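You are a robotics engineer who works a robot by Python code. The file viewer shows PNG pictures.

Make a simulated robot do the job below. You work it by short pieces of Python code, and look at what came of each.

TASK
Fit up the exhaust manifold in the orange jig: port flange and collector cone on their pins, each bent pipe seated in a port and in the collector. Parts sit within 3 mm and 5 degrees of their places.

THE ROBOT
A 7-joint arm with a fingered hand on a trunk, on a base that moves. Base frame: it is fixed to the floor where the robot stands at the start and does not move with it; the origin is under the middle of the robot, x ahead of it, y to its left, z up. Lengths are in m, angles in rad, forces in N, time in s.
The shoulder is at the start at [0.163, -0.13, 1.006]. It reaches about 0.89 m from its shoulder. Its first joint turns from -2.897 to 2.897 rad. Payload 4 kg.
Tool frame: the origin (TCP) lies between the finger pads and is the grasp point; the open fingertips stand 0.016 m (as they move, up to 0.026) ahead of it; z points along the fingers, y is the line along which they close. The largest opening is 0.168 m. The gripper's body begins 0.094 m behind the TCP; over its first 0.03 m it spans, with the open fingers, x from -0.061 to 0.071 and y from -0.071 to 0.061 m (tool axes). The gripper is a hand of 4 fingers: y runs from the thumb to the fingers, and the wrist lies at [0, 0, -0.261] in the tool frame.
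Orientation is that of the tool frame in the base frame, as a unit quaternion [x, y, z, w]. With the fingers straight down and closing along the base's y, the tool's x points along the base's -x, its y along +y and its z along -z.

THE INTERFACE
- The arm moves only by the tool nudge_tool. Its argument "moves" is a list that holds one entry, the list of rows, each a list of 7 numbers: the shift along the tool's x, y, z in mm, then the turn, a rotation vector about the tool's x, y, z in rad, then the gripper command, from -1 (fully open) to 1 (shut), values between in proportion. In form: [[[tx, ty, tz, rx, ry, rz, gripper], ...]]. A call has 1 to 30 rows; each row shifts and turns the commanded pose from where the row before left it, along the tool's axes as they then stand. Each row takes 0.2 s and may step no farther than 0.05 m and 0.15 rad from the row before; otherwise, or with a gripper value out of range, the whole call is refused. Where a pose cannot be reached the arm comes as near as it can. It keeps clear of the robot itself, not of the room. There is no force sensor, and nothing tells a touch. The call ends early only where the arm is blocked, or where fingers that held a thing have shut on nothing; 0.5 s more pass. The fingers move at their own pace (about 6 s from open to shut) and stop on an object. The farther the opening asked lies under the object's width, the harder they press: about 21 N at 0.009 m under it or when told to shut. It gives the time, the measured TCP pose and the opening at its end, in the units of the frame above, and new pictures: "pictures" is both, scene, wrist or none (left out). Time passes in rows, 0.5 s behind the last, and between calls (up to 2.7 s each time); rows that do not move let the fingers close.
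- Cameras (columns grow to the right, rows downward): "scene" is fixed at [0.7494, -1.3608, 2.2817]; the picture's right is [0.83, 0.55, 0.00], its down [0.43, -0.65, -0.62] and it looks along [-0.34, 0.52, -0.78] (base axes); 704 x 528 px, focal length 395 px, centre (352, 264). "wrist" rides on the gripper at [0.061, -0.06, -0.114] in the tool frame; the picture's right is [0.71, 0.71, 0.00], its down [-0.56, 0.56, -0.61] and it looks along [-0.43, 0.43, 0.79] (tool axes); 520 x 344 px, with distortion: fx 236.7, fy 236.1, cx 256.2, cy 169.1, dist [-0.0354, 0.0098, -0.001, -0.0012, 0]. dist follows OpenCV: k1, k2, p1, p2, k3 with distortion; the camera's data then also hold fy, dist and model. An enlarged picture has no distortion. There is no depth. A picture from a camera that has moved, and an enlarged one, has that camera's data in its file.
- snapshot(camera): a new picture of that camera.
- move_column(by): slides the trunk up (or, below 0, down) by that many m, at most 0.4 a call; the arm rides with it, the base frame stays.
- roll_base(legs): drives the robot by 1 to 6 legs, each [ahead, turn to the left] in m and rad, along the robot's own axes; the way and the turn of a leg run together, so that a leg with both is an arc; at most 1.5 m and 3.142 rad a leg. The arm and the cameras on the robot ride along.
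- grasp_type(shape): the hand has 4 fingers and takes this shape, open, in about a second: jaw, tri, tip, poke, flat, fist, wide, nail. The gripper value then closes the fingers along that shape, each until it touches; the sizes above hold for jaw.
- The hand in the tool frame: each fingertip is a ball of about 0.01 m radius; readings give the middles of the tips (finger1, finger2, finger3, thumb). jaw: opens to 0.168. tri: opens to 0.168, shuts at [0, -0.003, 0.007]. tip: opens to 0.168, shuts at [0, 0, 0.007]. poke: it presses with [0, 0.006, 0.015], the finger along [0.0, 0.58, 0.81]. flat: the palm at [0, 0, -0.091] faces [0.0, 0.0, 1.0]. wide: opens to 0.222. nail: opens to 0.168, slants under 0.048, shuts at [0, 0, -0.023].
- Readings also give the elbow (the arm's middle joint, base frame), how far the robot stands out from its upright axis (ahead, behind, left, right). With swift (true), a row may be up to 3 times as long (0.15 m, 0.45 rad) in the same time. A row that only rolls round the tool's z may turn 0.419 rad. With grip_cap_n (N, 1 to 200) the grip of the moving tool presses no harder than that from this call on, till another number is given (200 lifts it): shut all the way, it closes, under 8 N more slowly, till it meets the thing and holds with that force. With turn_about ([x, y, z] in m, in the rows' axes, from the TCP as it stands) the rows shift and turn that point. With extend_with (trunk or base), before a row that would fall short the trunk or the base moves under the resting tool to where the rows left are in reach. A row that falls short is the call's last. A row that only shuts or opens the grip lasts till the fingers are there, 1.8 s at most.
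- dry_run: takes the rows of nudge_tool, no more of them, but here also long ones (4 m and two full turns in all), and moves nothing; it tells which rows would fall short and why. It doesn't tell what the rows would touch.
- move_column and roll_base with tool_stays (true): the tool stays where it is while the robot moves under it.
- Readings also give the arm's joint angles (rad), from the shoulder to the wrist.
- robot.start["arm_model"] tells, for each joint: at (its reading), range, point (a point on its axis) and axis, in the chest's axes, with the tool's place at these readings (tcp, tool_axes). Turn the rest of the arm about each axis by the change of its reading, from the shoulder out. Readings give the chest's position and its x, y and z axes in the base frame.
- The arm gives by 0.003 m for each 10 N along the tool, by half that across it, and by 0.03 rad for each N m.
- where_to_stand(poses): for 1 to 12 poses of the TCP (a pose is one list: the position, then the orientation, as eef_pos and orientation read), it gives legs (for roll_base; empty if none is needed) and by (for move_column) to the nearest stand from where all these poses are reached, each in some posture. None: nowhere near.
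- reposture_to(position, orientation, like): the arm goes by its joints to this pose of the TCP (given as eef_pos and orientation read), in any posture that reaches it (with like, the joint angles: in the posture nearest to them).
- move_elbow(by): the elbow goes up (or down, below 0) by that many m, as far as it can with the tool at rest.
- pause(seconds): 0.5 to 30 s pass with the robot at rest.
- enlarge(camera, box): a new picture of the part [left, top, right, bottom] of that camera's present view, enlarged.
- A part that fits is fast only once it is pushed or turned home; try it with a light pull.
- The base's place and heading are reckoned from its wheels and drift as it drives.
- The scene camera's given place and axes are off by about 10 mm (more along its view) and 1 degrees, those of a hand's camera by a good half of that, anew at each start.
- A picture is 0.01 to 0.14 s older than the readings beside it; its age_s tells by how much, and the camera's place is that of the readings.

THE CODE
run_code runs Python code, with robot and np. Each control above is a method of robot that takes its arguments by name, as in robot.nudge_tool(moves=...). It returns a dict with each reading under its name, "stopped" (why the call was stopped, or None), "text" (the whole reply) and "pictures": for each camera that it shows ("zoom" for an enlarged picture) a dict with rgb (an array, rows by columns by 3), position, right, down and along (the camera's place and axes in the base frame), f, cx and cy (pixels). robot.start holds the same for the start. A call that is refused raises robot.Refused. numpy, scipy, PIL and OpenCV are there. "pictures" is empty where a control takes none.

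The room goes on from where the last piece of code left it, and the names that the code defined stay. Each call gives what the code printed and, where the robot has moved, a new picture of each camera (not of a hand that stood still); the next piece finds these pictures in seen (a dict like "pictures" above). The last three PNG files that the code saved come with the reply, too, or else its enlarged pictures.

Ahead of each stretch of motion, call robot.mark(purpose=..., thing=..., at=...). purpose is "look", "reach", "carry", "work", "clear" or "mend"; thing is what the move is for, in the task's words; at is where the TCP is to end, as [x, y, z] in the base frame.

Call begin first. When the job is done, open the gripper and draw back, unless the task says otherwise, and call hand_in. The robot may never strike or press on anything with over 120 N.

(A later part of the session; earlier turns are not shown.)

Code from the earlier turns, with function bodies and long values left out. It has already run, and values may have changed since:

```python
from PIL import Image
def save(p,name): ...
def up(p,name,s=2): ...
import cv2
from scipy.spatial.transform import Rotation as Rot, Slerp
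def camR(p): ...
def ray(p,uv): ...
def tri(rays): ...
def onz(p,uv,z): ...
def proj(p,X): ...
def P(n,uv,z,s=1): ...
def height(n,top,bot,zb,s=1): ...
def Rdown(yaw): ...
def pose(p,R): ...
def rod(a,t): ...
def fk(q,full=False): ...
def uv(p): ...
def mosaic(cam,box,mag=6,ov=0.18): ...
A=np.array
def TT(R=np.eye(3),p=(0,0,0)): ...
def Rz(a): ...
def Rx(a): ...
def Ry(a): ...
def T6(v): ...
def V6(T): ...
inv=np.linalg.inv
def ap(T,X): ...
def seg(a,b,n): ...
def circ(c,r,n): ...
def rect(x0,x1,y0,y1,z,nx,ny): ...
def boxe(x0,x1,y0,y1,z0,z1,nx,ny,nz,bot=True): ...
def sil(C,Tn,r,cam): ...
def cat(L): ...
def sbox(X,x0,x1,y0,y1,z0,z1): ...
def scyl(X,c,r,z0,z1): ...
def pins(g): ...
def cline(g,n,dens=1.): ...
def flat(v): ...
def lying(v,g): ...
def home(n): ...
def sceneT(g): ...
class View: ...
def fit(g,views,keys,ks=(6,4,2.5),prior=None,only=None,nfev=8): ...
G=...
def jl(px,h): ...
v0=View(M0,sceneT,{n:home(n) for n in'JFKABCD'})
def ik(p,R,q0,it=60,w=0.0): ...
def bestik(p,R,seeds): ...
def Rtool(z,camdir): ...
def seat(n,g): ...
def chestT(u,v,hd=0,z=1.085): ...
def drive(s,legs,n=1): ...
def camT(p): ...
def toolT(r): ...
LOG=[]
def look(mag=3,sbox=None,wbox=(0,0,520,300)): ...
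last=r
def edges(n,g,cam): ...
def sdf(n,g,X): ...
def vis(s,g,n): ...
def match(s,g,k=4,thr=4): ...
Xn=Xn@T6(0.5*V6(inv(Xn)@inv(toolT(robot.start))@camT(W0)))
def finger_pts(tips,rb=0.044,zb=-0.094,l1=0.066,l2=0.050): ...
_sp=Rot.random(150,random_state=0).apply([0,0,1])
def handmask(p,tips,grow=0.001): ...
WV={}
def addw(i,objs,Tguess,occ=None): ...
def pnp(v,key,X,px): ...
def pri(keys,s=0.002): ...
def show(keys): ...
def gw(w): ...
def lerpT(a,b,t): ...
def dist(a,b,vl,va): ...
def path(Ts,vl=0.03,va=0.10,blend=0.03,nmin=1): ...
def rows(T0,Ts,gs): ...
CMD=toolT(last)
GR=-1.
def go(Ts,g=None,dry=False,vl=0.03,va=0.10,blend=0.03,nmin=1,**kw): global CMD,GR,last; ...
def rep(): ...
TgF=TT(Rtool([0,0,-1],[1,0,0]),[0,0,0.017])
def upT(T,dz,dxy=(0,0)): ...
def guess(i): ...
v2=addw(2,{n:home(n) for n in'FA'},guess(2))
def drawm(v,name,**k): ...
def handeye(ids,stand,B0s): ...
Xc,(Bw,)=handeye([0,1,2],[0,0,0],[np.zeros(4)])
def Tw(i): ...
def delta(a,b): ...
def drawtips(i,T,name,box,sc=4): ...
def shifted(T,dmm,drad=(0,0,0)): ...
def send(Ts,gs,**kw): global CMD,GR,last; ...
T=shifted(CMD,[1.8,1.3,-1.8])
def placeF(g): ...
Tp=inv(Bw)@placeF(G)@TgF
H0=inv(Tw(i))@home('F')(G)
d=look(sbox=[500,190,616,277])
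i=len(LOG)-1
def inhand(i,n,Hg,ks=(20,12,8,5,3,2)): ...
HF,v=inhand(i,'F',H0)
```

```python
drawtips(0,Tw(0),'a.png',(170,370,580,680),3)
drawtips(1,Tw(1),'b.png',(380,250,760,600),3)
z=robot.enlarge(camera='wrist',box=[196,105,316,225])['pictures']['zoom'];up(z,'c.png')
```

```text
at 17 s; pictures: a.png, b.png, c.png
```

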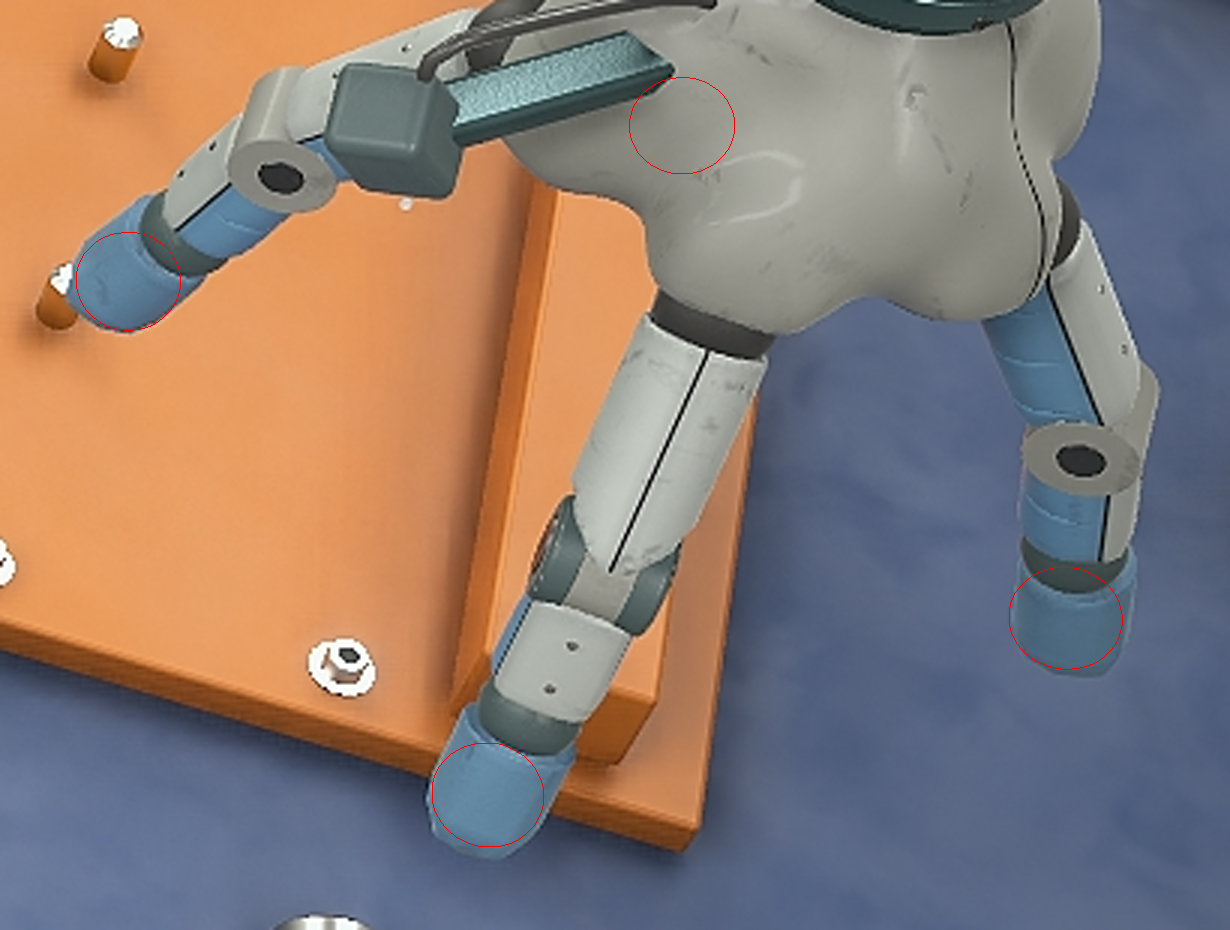

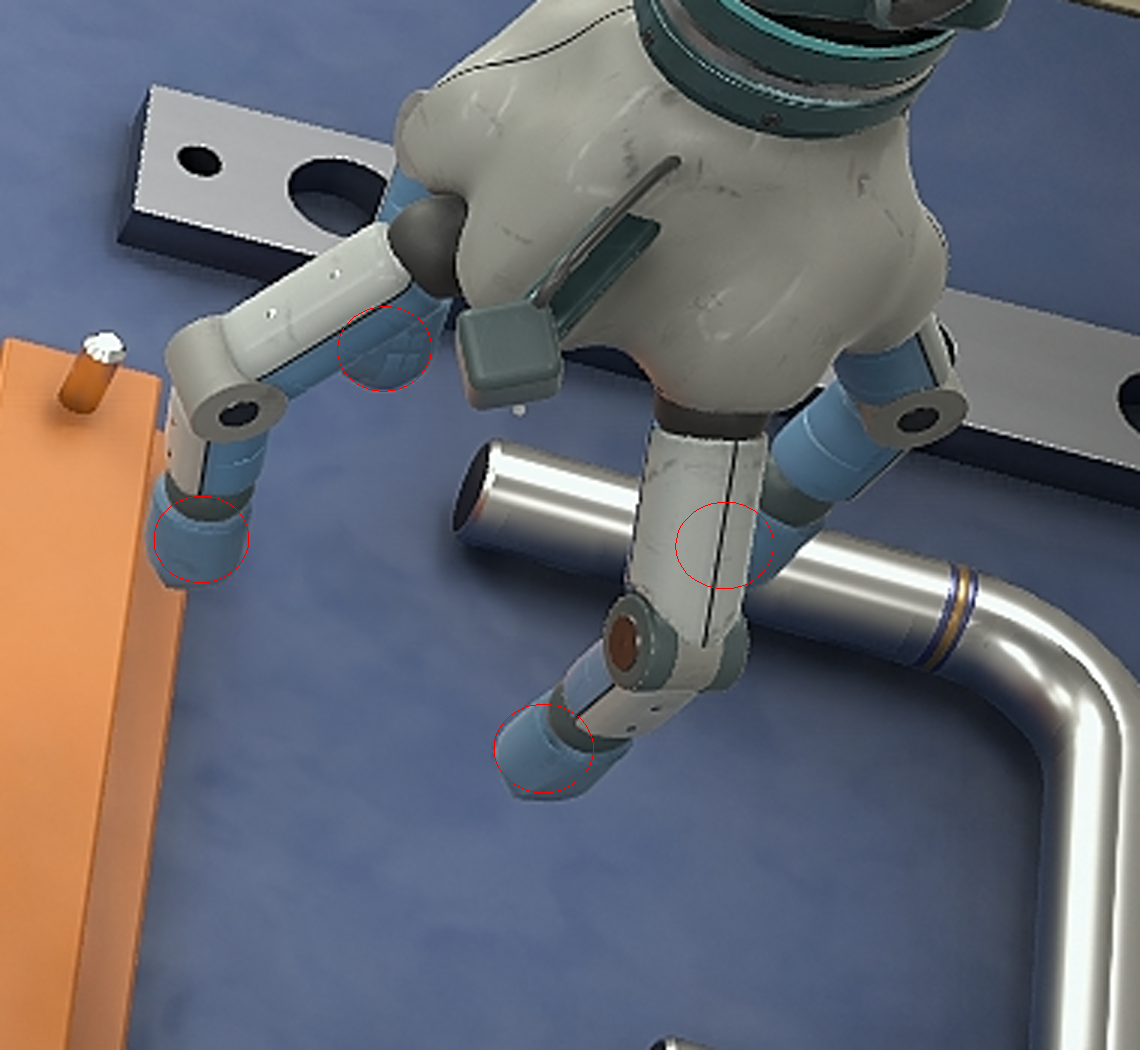

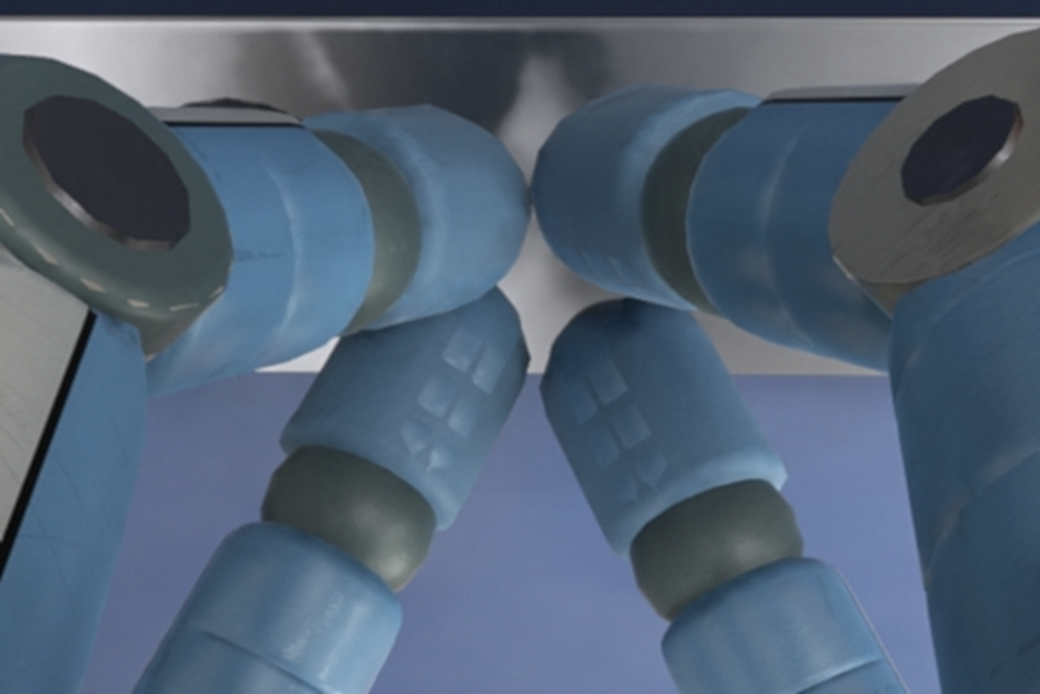

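```python
def shift(a,b,box):
    l,t,r,bb=box;f=lambda im:(lambda g:np.hypot(cv2.Sobel(g,cv2.CV_32F,1,0),cv2.Sobel(g,cv2.CV_32F,0,1)))(cv2.GaussianBlur(cv2.cvtColor(im[t:bb,l:r],cv2.COLOR_RGB2GRAY).astype(np.float32),(0,0),1.5))
    M=np.eye(2,3,dtype=np.float32);c,M=cv2.findTransformECC(f(a),f(b),M,cv2.MOTION_TRANSLATION);return M[:,2].round(2)
for nm,b in dict(k1=(1190,225,1320,325),kt=(180,200,350,325),d1=(1010,235,1080,320),dt=(440,235,520,320),d3=(525,640,595,715),d2=(940,645,1005,720)).items():
    print(nm,shift(LOG[1]['w']['rgb'],LOG[2]['w']['rgb'],b),shift(LOG[2]['w']['rgb'],LOG[3]['w']['rgb'],b))
def scenemask(p,T,tips,grow=0.003):
    s=View.__new__(View);s.p=p;m=np.zeros(p['rgb'].shape[:2],np.uint8);Ti=inv(sceneT(G))@T
    L=finger_pts(tips)+[(A([0,0,z]),0.042) for z in(-.12,-.14,-.16,-.19,-.22)]+[(A([0,0,-.26]),.06)]+[(A([x,y,-.115]),.026) for x,y in((.04,0),(-.04,0),(0,.04),(0,-.04))]+[(A([.066*t,-.066*t,-.126-.02*(1-t)]),.019) for t in(1,.75,.5)]
    for c,r in L: cv2.fillConvexPoly(m,cv2.convexHull(s.pr(Ti,c+(r+grow)*_sp).astype(np.int32)),1)
    return m>0
for j in(2,3,4,5):
    g=dict(G);T=Bw@camT(LOG[j]['w'])@inv(Xn);s=View(LOG[j]['s'],sceneT,{'F':home('F')},scenemask(LOG[j]['s'],T,LOG[j]['r']['fingertips']));fit(g,[s],['TF'],ks=(4,2));print(j,(g['TF']-G['TF'])*1000,s.stat(g))
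im=LOG[4]['w']['rgb'][480:720,520:1020];Image.fromarray(cv2.resize(im,None,fx=3,fy=3,interpolation=cv2.INTER_CUBIC)).save('a.png')
im=LOG[3]['w']['rgb'][480:720,480:1060];Image.fromarray(cv2.resize(im,None,fx=2.6,fy=2.6,interpolation=cv2.INTER_CUBIC)).save('b.png')
z=robot.enlarge(camera='scene',box=[552,218,588,245])['pictures']['zoom'];up(z,'c.png')
```

```text
k1 [ 0.16 -0.05] [ 1.58 -0.4 ]
kt [ 0.08 -0.01] [-0.02  0.1 ]
d1 [ 1.19 -1.1 ] [0.03 0.56]
dt [-0.01  0.47] [0.06 0.44]
d3 [-0.71 -0.03] [-0.43 -0.11]
d2 [0.68 0.01] [-0.18  0.16]
2 [ 0.0038 -0.0007  0.0527] {'F': (212, 0.07)}
3 [ 0.0064 -0.0044  0.1048] {'F': (183, 0.08)}
4 [0.0134 0.0044 0.0792] {'F': (166, 0.08)}
5 [-0.8232  1.1948  8.2755] {'F': (182, 0.08)}
at 17 s; pictures: a.png, b.png, c.png
```

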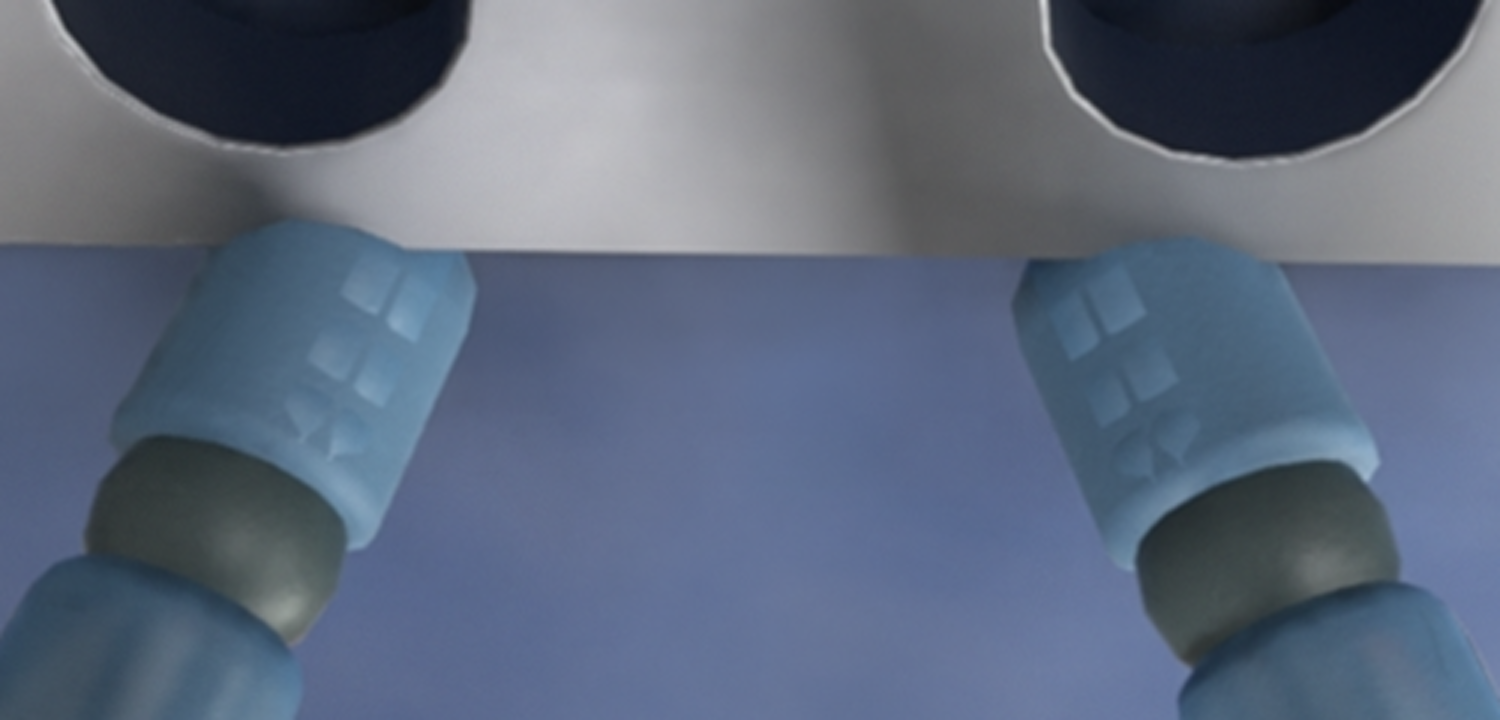

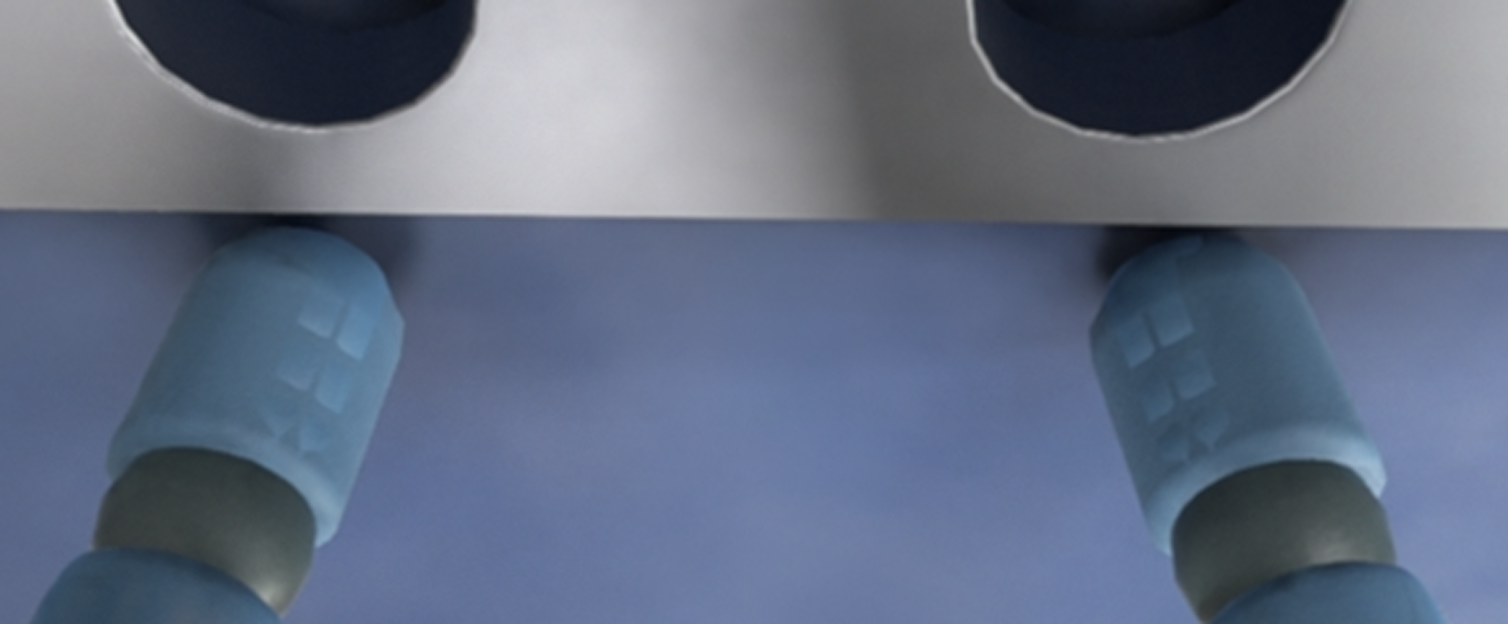

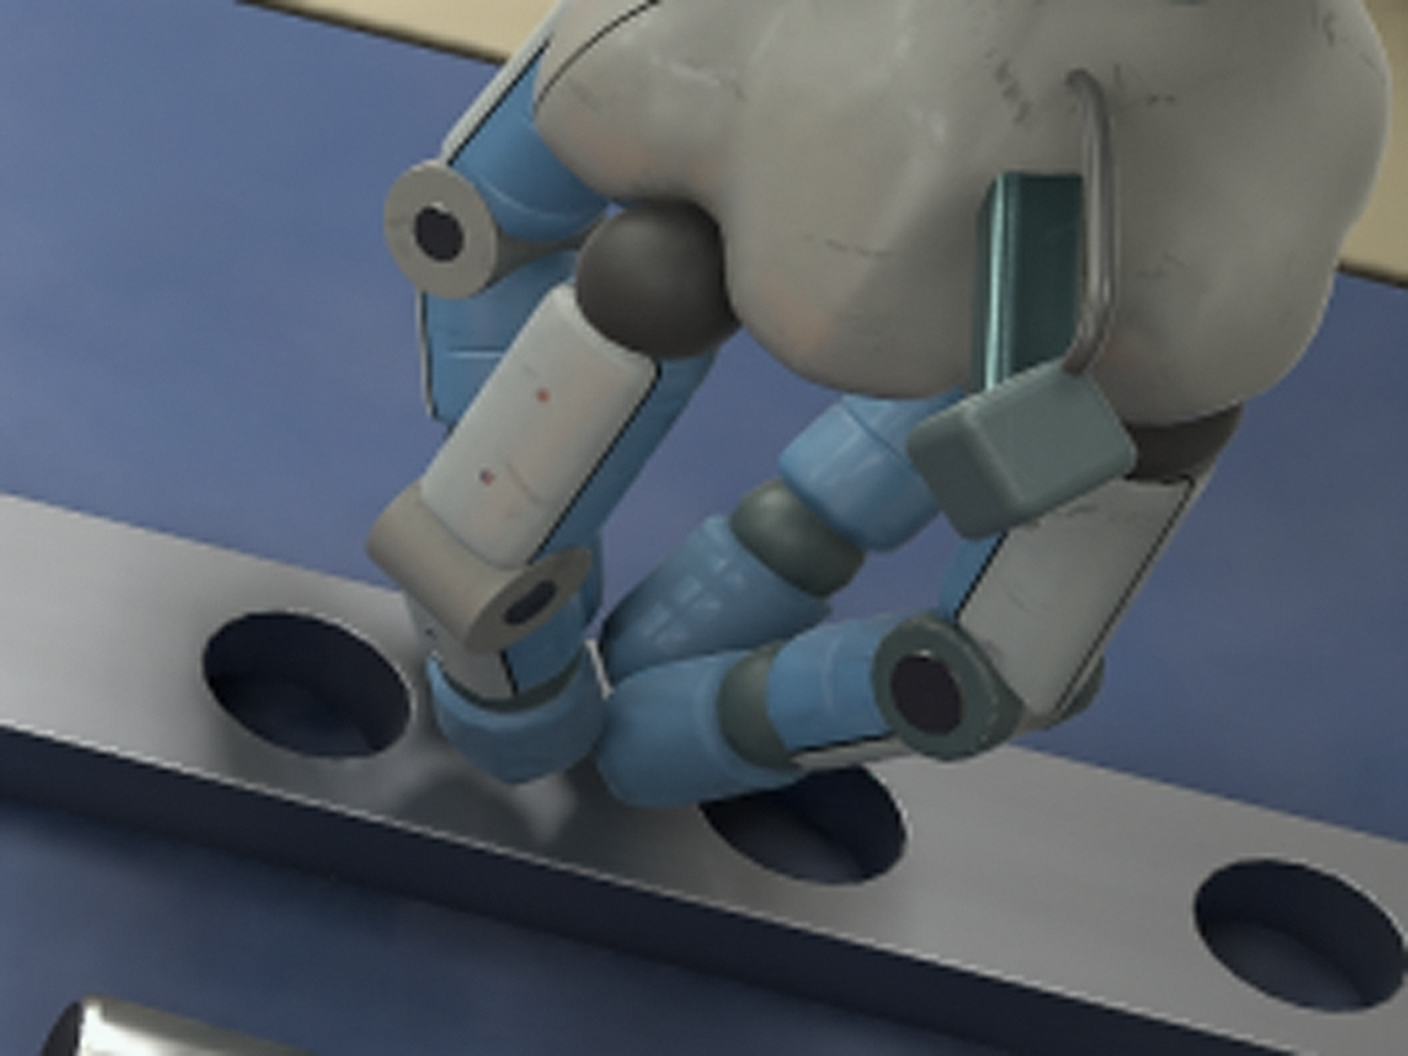

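```python
x=robot.dry_run(moves=[[[0,0,0,0,0,0,GR]]]);tp=A(x['fingertips at the last pose, as now bent (base frame)']);print(tp,ap(inv(CMD),tp),np.linalg.norm(tp-np.roll(tp,1,0),axis=1))
G['TF0']=G['TF'].copy();G['TF']=g['TF'].copy()
for vv in [v0,*WV.values()]:
    if 'F' in vv.objs: vv.objs['F']=lambda g:flat(g['TF0'])
LOG[5]['r']['fingertips']=(ap(inv(CMD),tp)-np.r_[ap(inv(CMD),tp).mean(0)[:2],0]).tolist()
v=addw(5,{'F':home('F')},guess(5));fit(G,[v],['w5'],ks=(12,8,5,3,2));print(v.stat(G))
print('to grasp',*delta(Tw(5),home('F')(G)@TgF),*delta(Bw@camT(LOG[5]['w'])@inv(Xn),home('F')(G)@TgF),*delta(Bw@CMD,home('F')(G)@TgF))
def wtips(i,name,box,sc=3,rad=0.01):
    l,t,r,b=box;im=cv2.resize(LOG[i]['w']['rgb'][t:b,l:r],None,fx=sc,fy=sc,interpolation=cv2.INTER_CUBIC)
    for c in A(LOG[i]['r']['fingertips']):
        u=(v2.pr(inv(Xc),c+rad*Rot.random(2000,random_state=0).apply([0,0,1]))-[l,t])*sc;cv2.polylines(im,[cv2.convexHull(u.astype(np.int32))],True,(255,0,0),1)
    Image.fromarray(im).save(name)
wtips(5,'a.png',(520,320,1020,660));wtips(2,'b.png',(400,160,1140,720),2)
drawtips(5,Tw(5),'c.png',(300,130,540,340),5)
```

```text
[[0.906 0.246 0.891]
 [0.9   0.268 0.891]
 [0.921 0.269 0.891]
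 [0.924 0.252 0.891]] [[ 0.0151 -0.0006  0.0063]
 [-0.0001  0.0164  0.0063]
 [-0.0123 -0.0006  0.0065]
 [ 0.0003 -0.0124  0.0065]] [0.019  0.0228 0.021  0.0173]
{'F': (130, 0.3)}
to grasp [ -1.7094   1.4391 -22.4042] [1.2909 4.1568 8.7162] [ -1.3761   1.3987 -22.9675] [-2.1793  2.5502  7.9437] [ -1.6458   1.7869 -22.6467] [-1.1525  6.2181  9.3153]
at 17 s; pictures: scene, wrist, a.png, b.png, c.png
```

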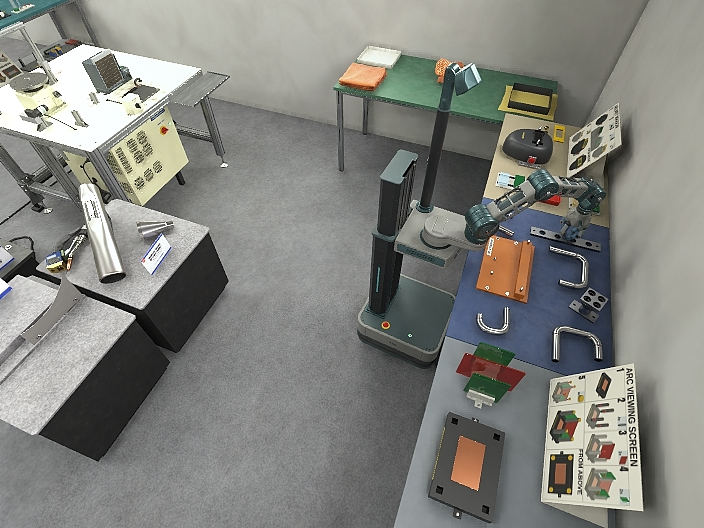

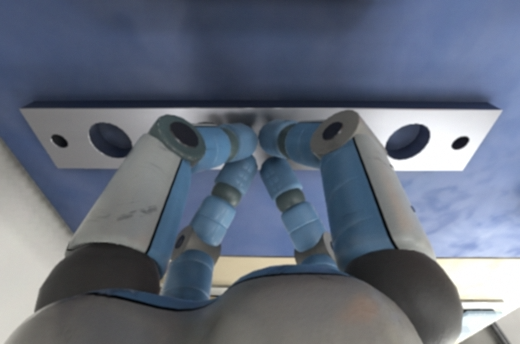

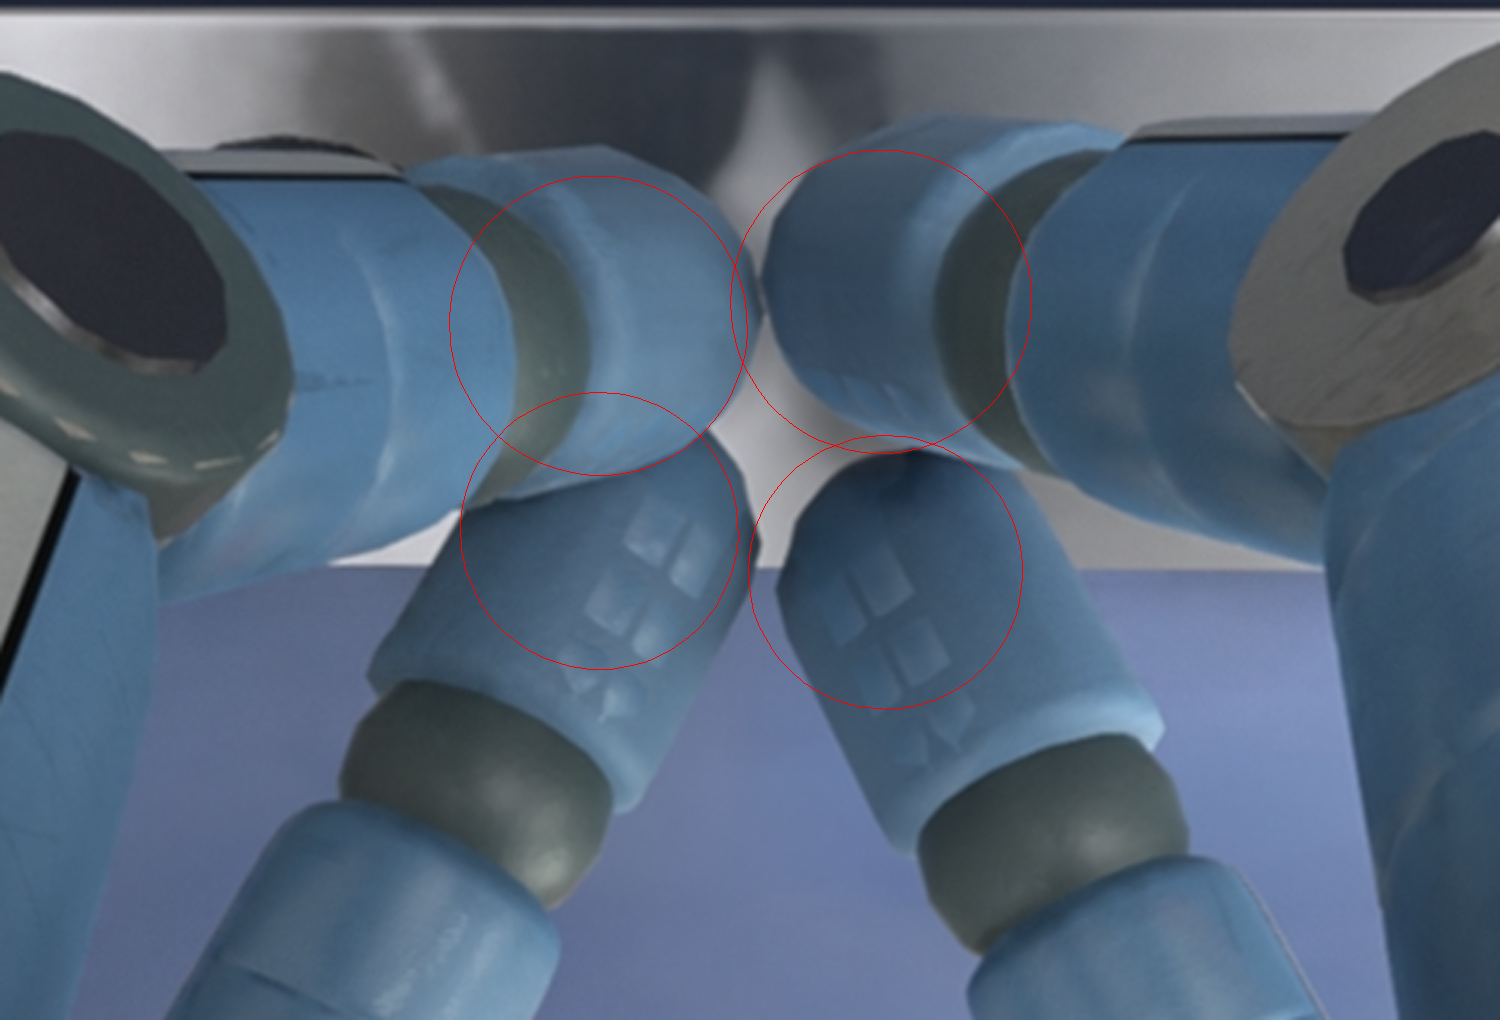

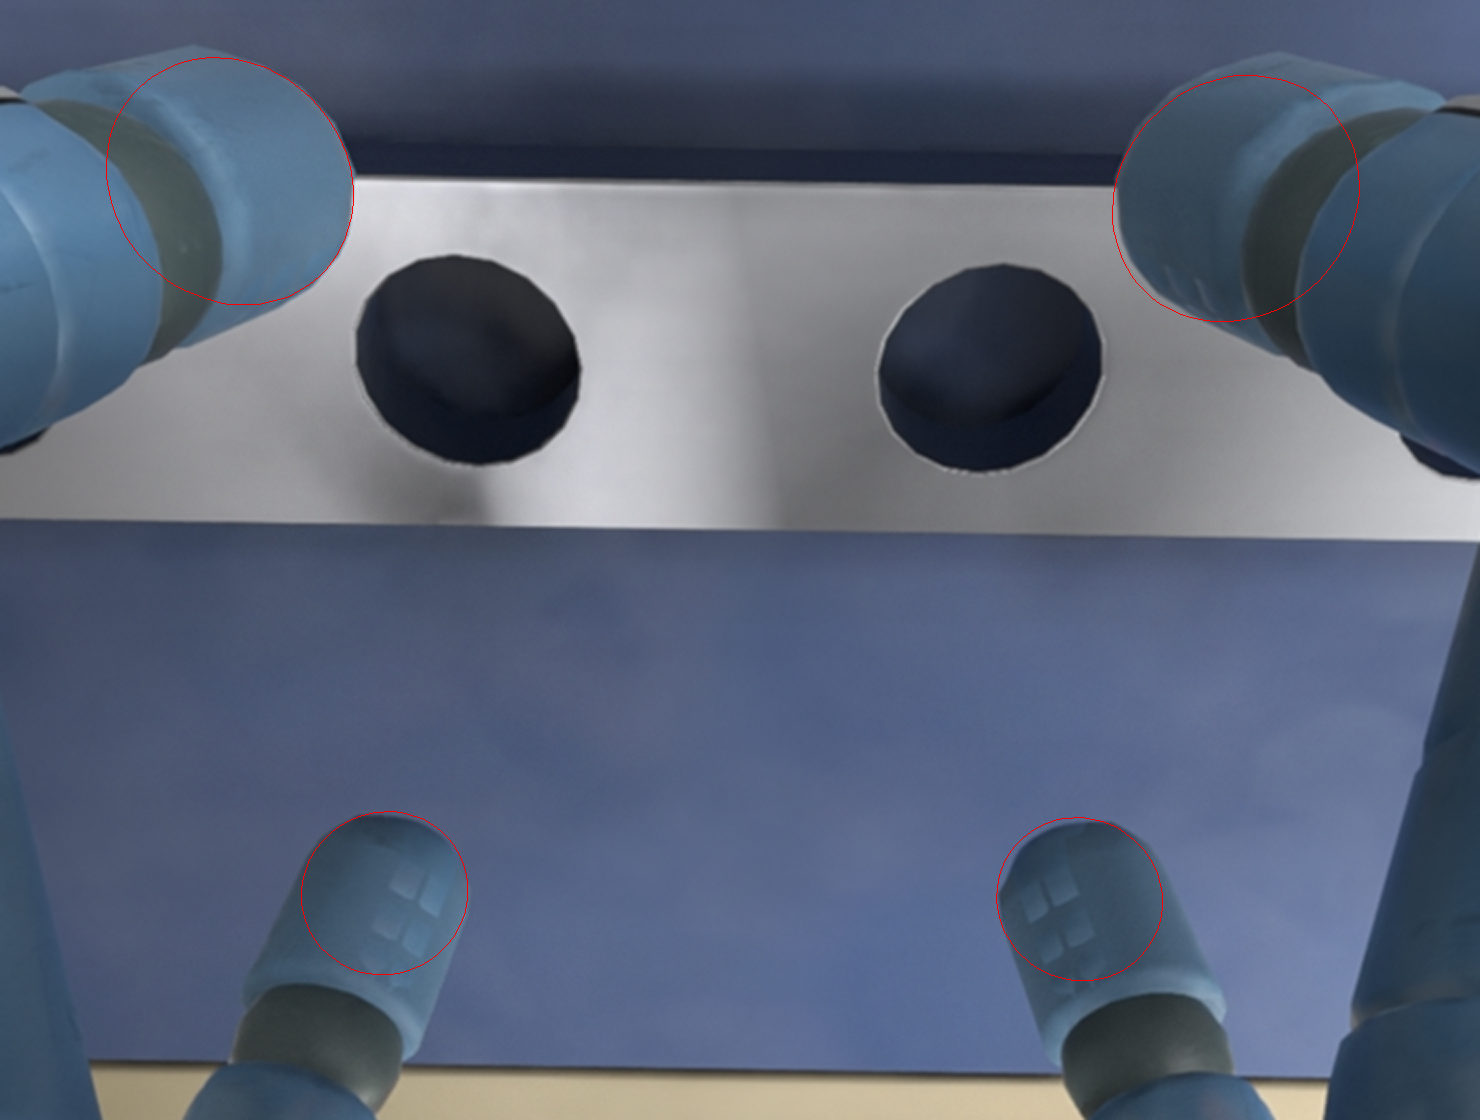

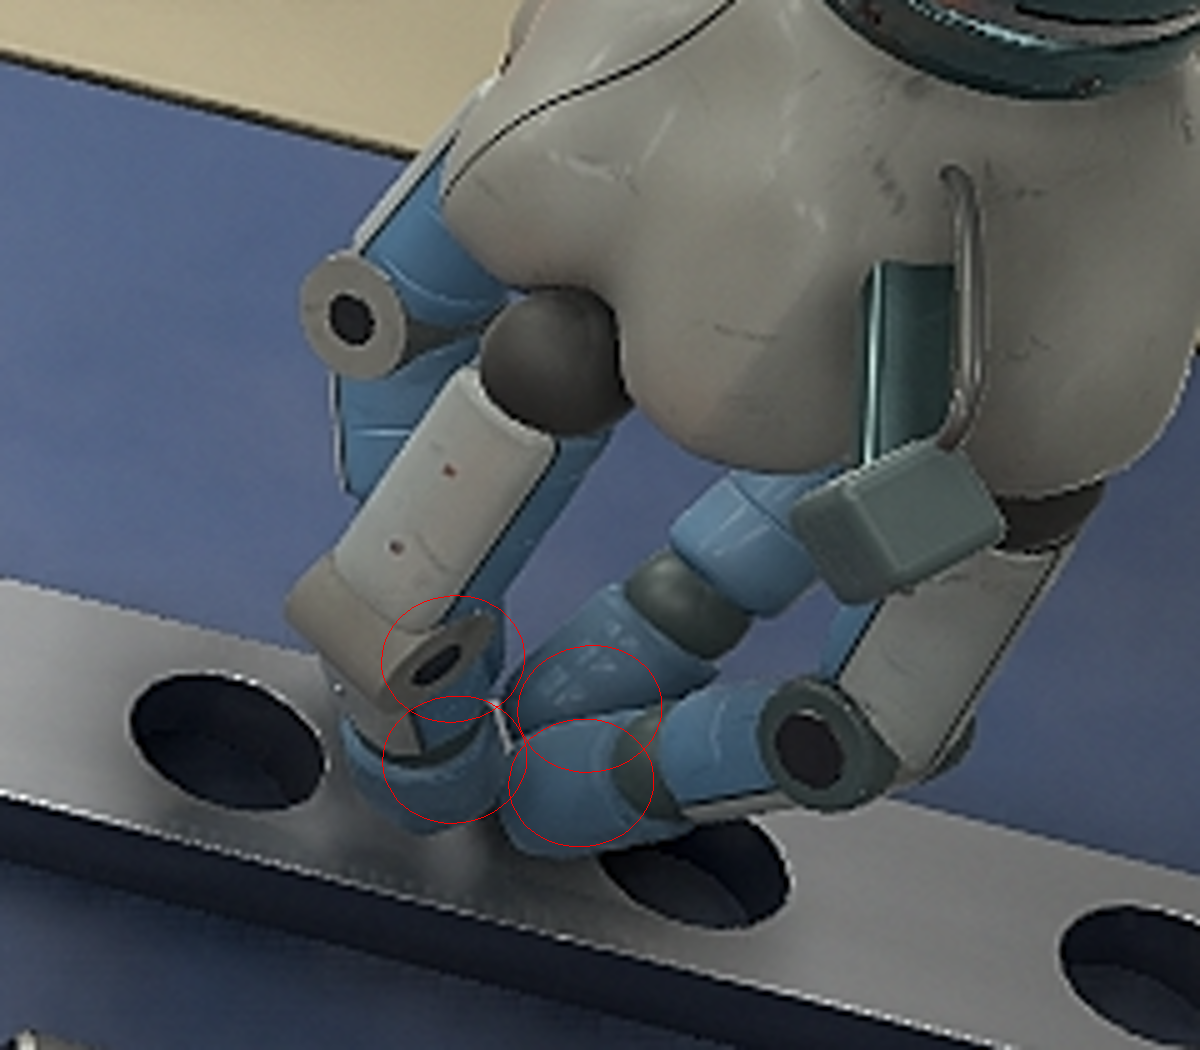

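```python
TgF=TT(Rz(np.pi/4)@Rtool([0,0,-1],[1,0,0]),[0,-0.035,0.017]);print(TgF)
Tf=inv(Bw)@home('F')(G)@TgF
robot.mark(purpose='mend',thing='port flange',at=[float(x) for x in Tf[:3,3]])
if go([lerpT(CMD,upT(Tf,0.085),0.3),upT(Tf,0.045)],g=gw(.12),va=0.14):
    last=robot.grasp_type(shape='tip');GR=-1.;rep()
    if go([upT(Tf,0.02)],g=gw(.120),nmin=8):
        d=look(sbox=[500,190,616,277]);i=len(LOG)-1
        v=addw(i,{'F':home('F')},guess(i));fit(G,[v],[f'w{i}'],ks=(12,8,5,3,2));print(v.stat(G))
        print('to grasp',*delta(Tw(i),home('F')(G)@TgF),*delta(Bw@camT(d['w'])@inv(Xn),home('F')(G)@TgF))
        drawm(v,'a.png');drawtips(i,Tw(i),'b.png',(160,60,560,380),3)
```

```text
[[ 1.    -0.     0.     0.   ]
 [-0.    -1.     0.    -0.035]
 [ 0.     0.    -1.     0.017]
 [ 0.     0.     0.     1.   ]]
t 19.3 pos [0.8783, 0.2528, 0.9226] err mm [ 0.4095 -0.4121  2.8467] mrad [-4.3708  0.9435 -0.11  ] w 0.1207 
 q [0.031, -0.77, 0.668, 1.332, 0.003, 1.145, -2.512] chest [0.3461, -0.1181, 1.0841] 
 tips [[0.0691, 0.0, 0.0069], [-0.0004, 0.0693, 0.0073], [-0.069, 0.0002, 0.0072], [0.0008, -0.0695, 0.0063]]
t 20.2 pos [0.8783, 0.253, 0.9225] err mm [ 0.4095 -0.2121  2.7467] mrad [-4.0628 -1.8677 -0.11  ] w 0.1668 
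 q [0.031, -0.771, 0.668, 1.332, 0.003, 1.143, -2.512] chest [0.346, -0.1183, 1.0841] 
 tips [[0.1185, 0.0005, -0.0089], [0.0007, 0.0926, 0.0073], [-0.1215, 0.0001, -0.0112], [-0.0001, -0.0926, 0.0075]]
t 22.1 pos [0.878, 0.2524, 0.8943] err mm [ 0.1095 -0.8121 -0.4533] mrad [-4.0628 -1.8677 -0.11  ] w 0.1211 
 q [0.037, -0.78, 0.709, 1.358, 0.003, 1.077, -2.508] chest [0.3459, -0.1183, 1.0841] 
 tips [[0.1246, -0.0004, -0.0123], [0.0002, 0.069, 0.0064], [-0.1238, 0.0006, -0.0131], [-0.0002, -0.0686, 0.0078]]
{'F': (109, 0.28)}
to grasp [  0.0875  -0.4062 -19.3525] [-2.7986 -2.2687 -2.0397] [  1.4333  -0.9289 -19.4935] [ 2.7294 -1.28   -2.0575]
at 22 s; pictures: scene, wrist, a.png, b.png
```

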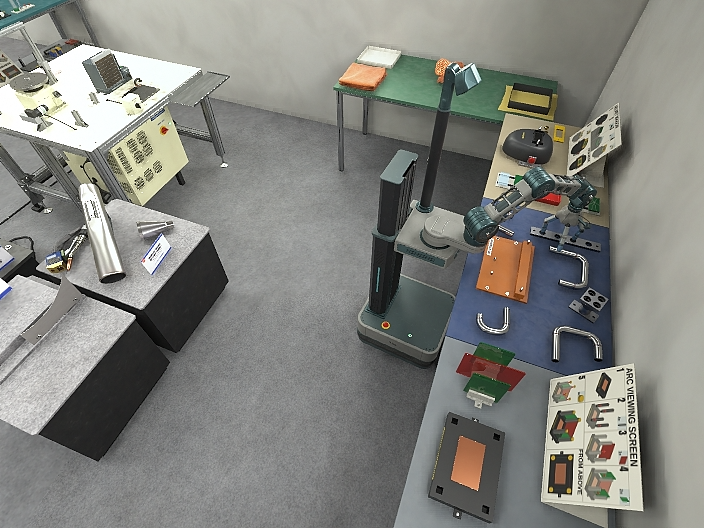

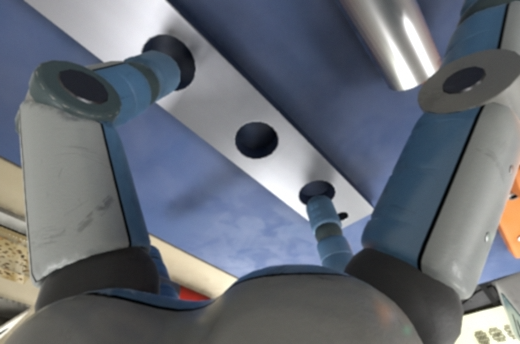

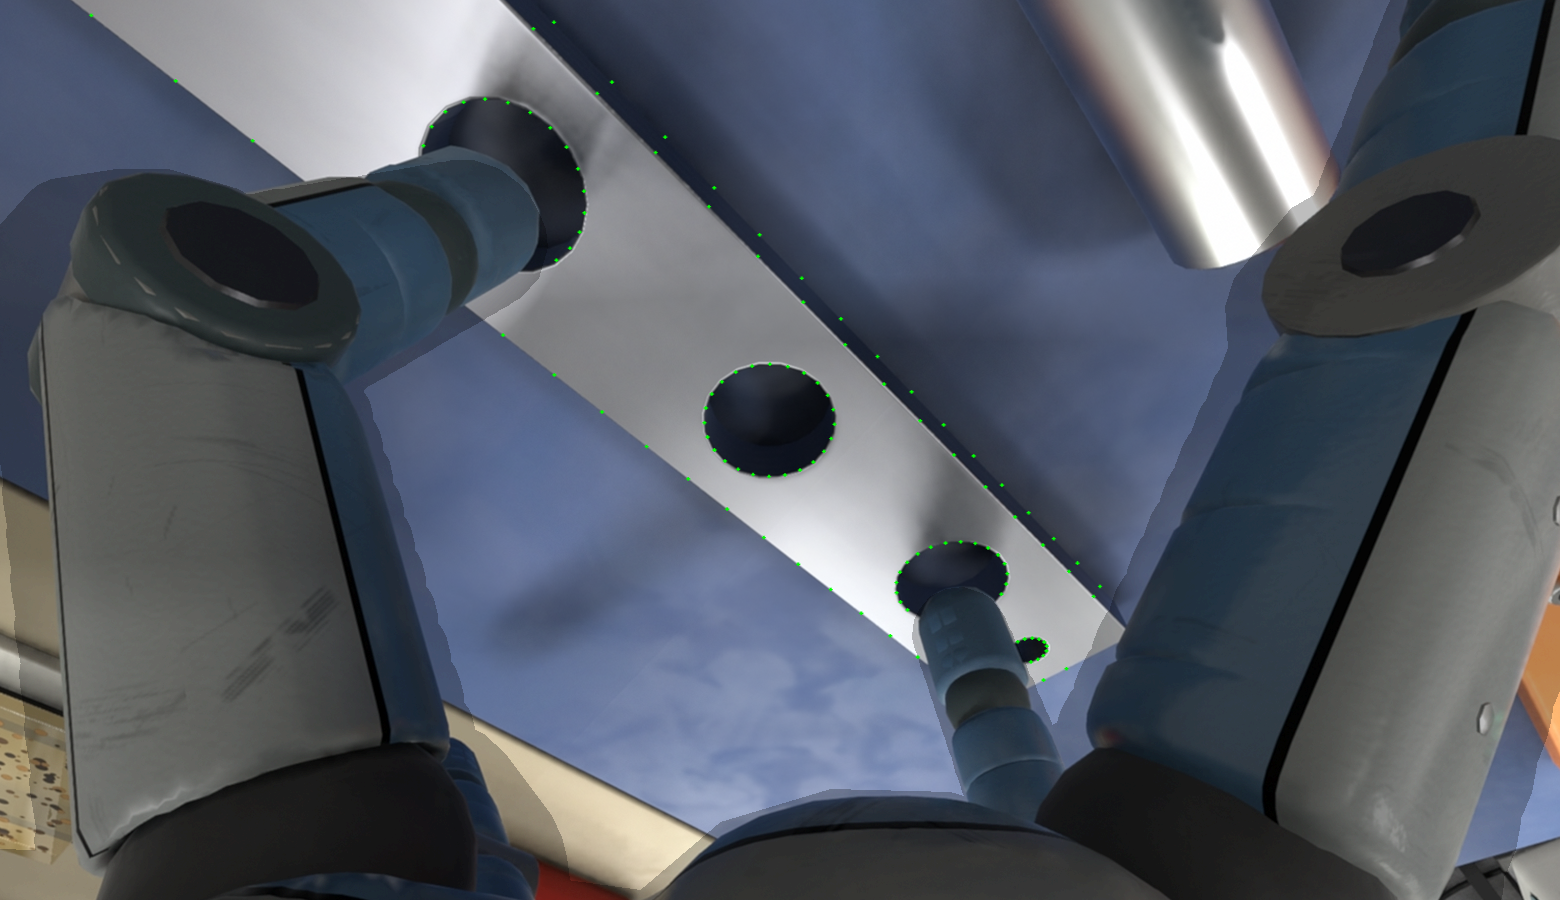

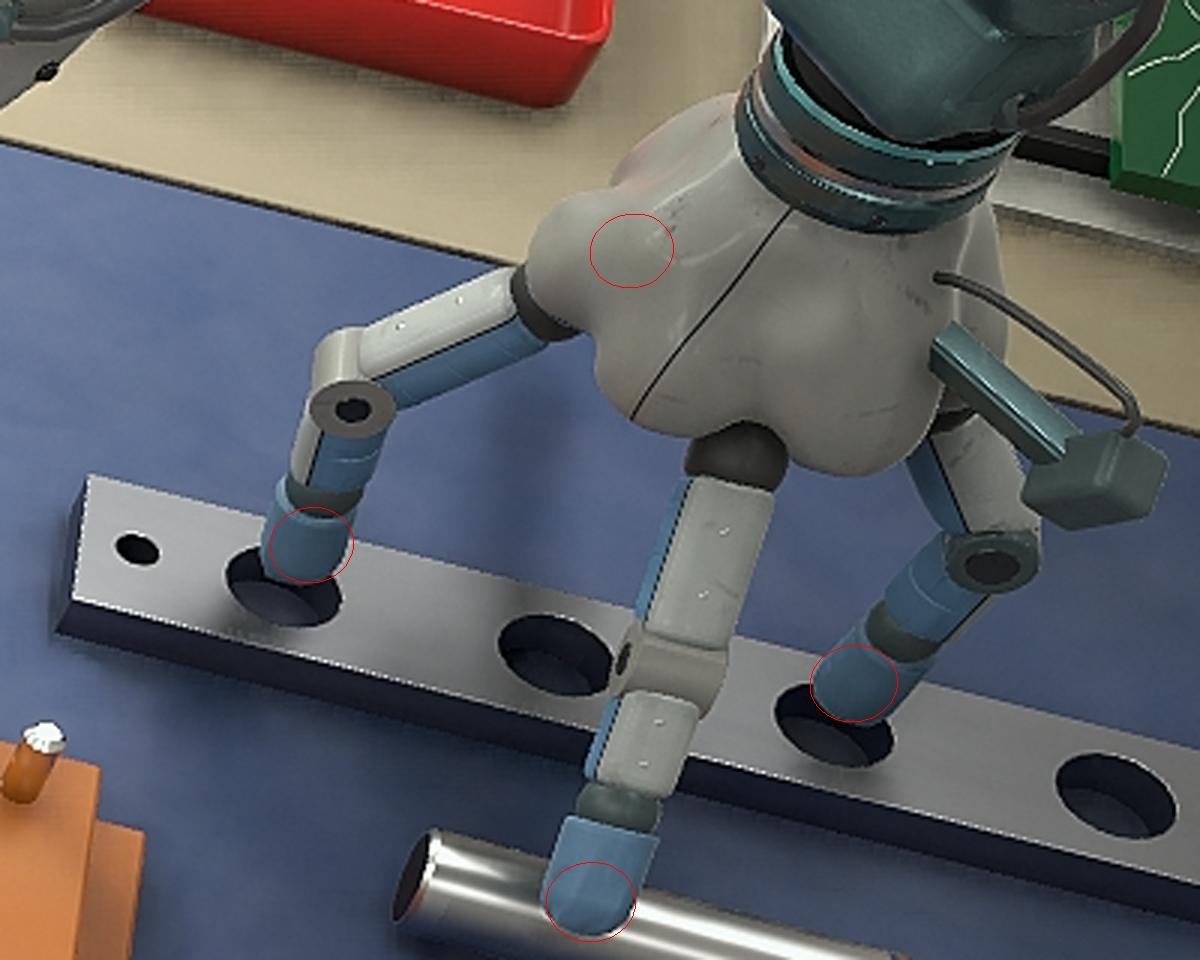

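```python
T=shifted(CMD,[0.5,-0.5,-22.5],[0,-1.5,-2]);Pp=path([CMD,T],vl=0.01)
send(Pp+[T],[GR]*len(Pp)+[1.])
d=look(sbox=[500,190,616,277]);i=len(LOG)-1
v=addw(i,{'F':home('F')},guess(i));fit(G,[v],[f'w{i}'],ks=(12,8,5,3,2));print(v.stat(G))
print('to grasp',*delta(Tw(i),home('F')(G)@TgF),*delta(Bw@camT(d['w'])@inv(Xn),home('F')(G)@TgF))
H0=inv(Tw(i))@home('F')(G);print(ap(inv(H0),last['fingertips'])*1000)
drawm(v,'a.png');drawtips(i,Tw(i),'b.png',(160,80,560,400),3)
```

```text
t 25.2 pos [0.8786, 0.2523, 0.8777] err mm [ 0.2095 -0.4121  5.4467] mrad [-0.3052  4.3115  1.8898] w 0.1041 
 q [0.038, -0.778, 0.745, 1.365, -0.002, 1.033, -2.506] chest [0.3455, -0.1187, 1.0841] 
 tips [[0.1174, -0.0002, -0.0073], [-0.0001, 0.0631, 0.007], [-0.115, -0.0002, -0.0046], [0.0001, -0.0599, 0.0064]]
{'F': (90, 0.27)}
to grasp [-2.1954 -1.0043 -0.4903] [-4.7287 -3.4087 -1.5384] [-0.6527 -0.8761  0.2623] [ 1.7397 -1.257  -0.2873]
[[ 116.9395  -32.241    24.16  ]
 [  -0.5375  -95.7535   10.635 ]
 [-115.4713  -32.6033   22.7066]
 [  -0.5243   27.2477   10.9531]]
at 25 s; pictures: scene, wrist, a.png, b.png
```

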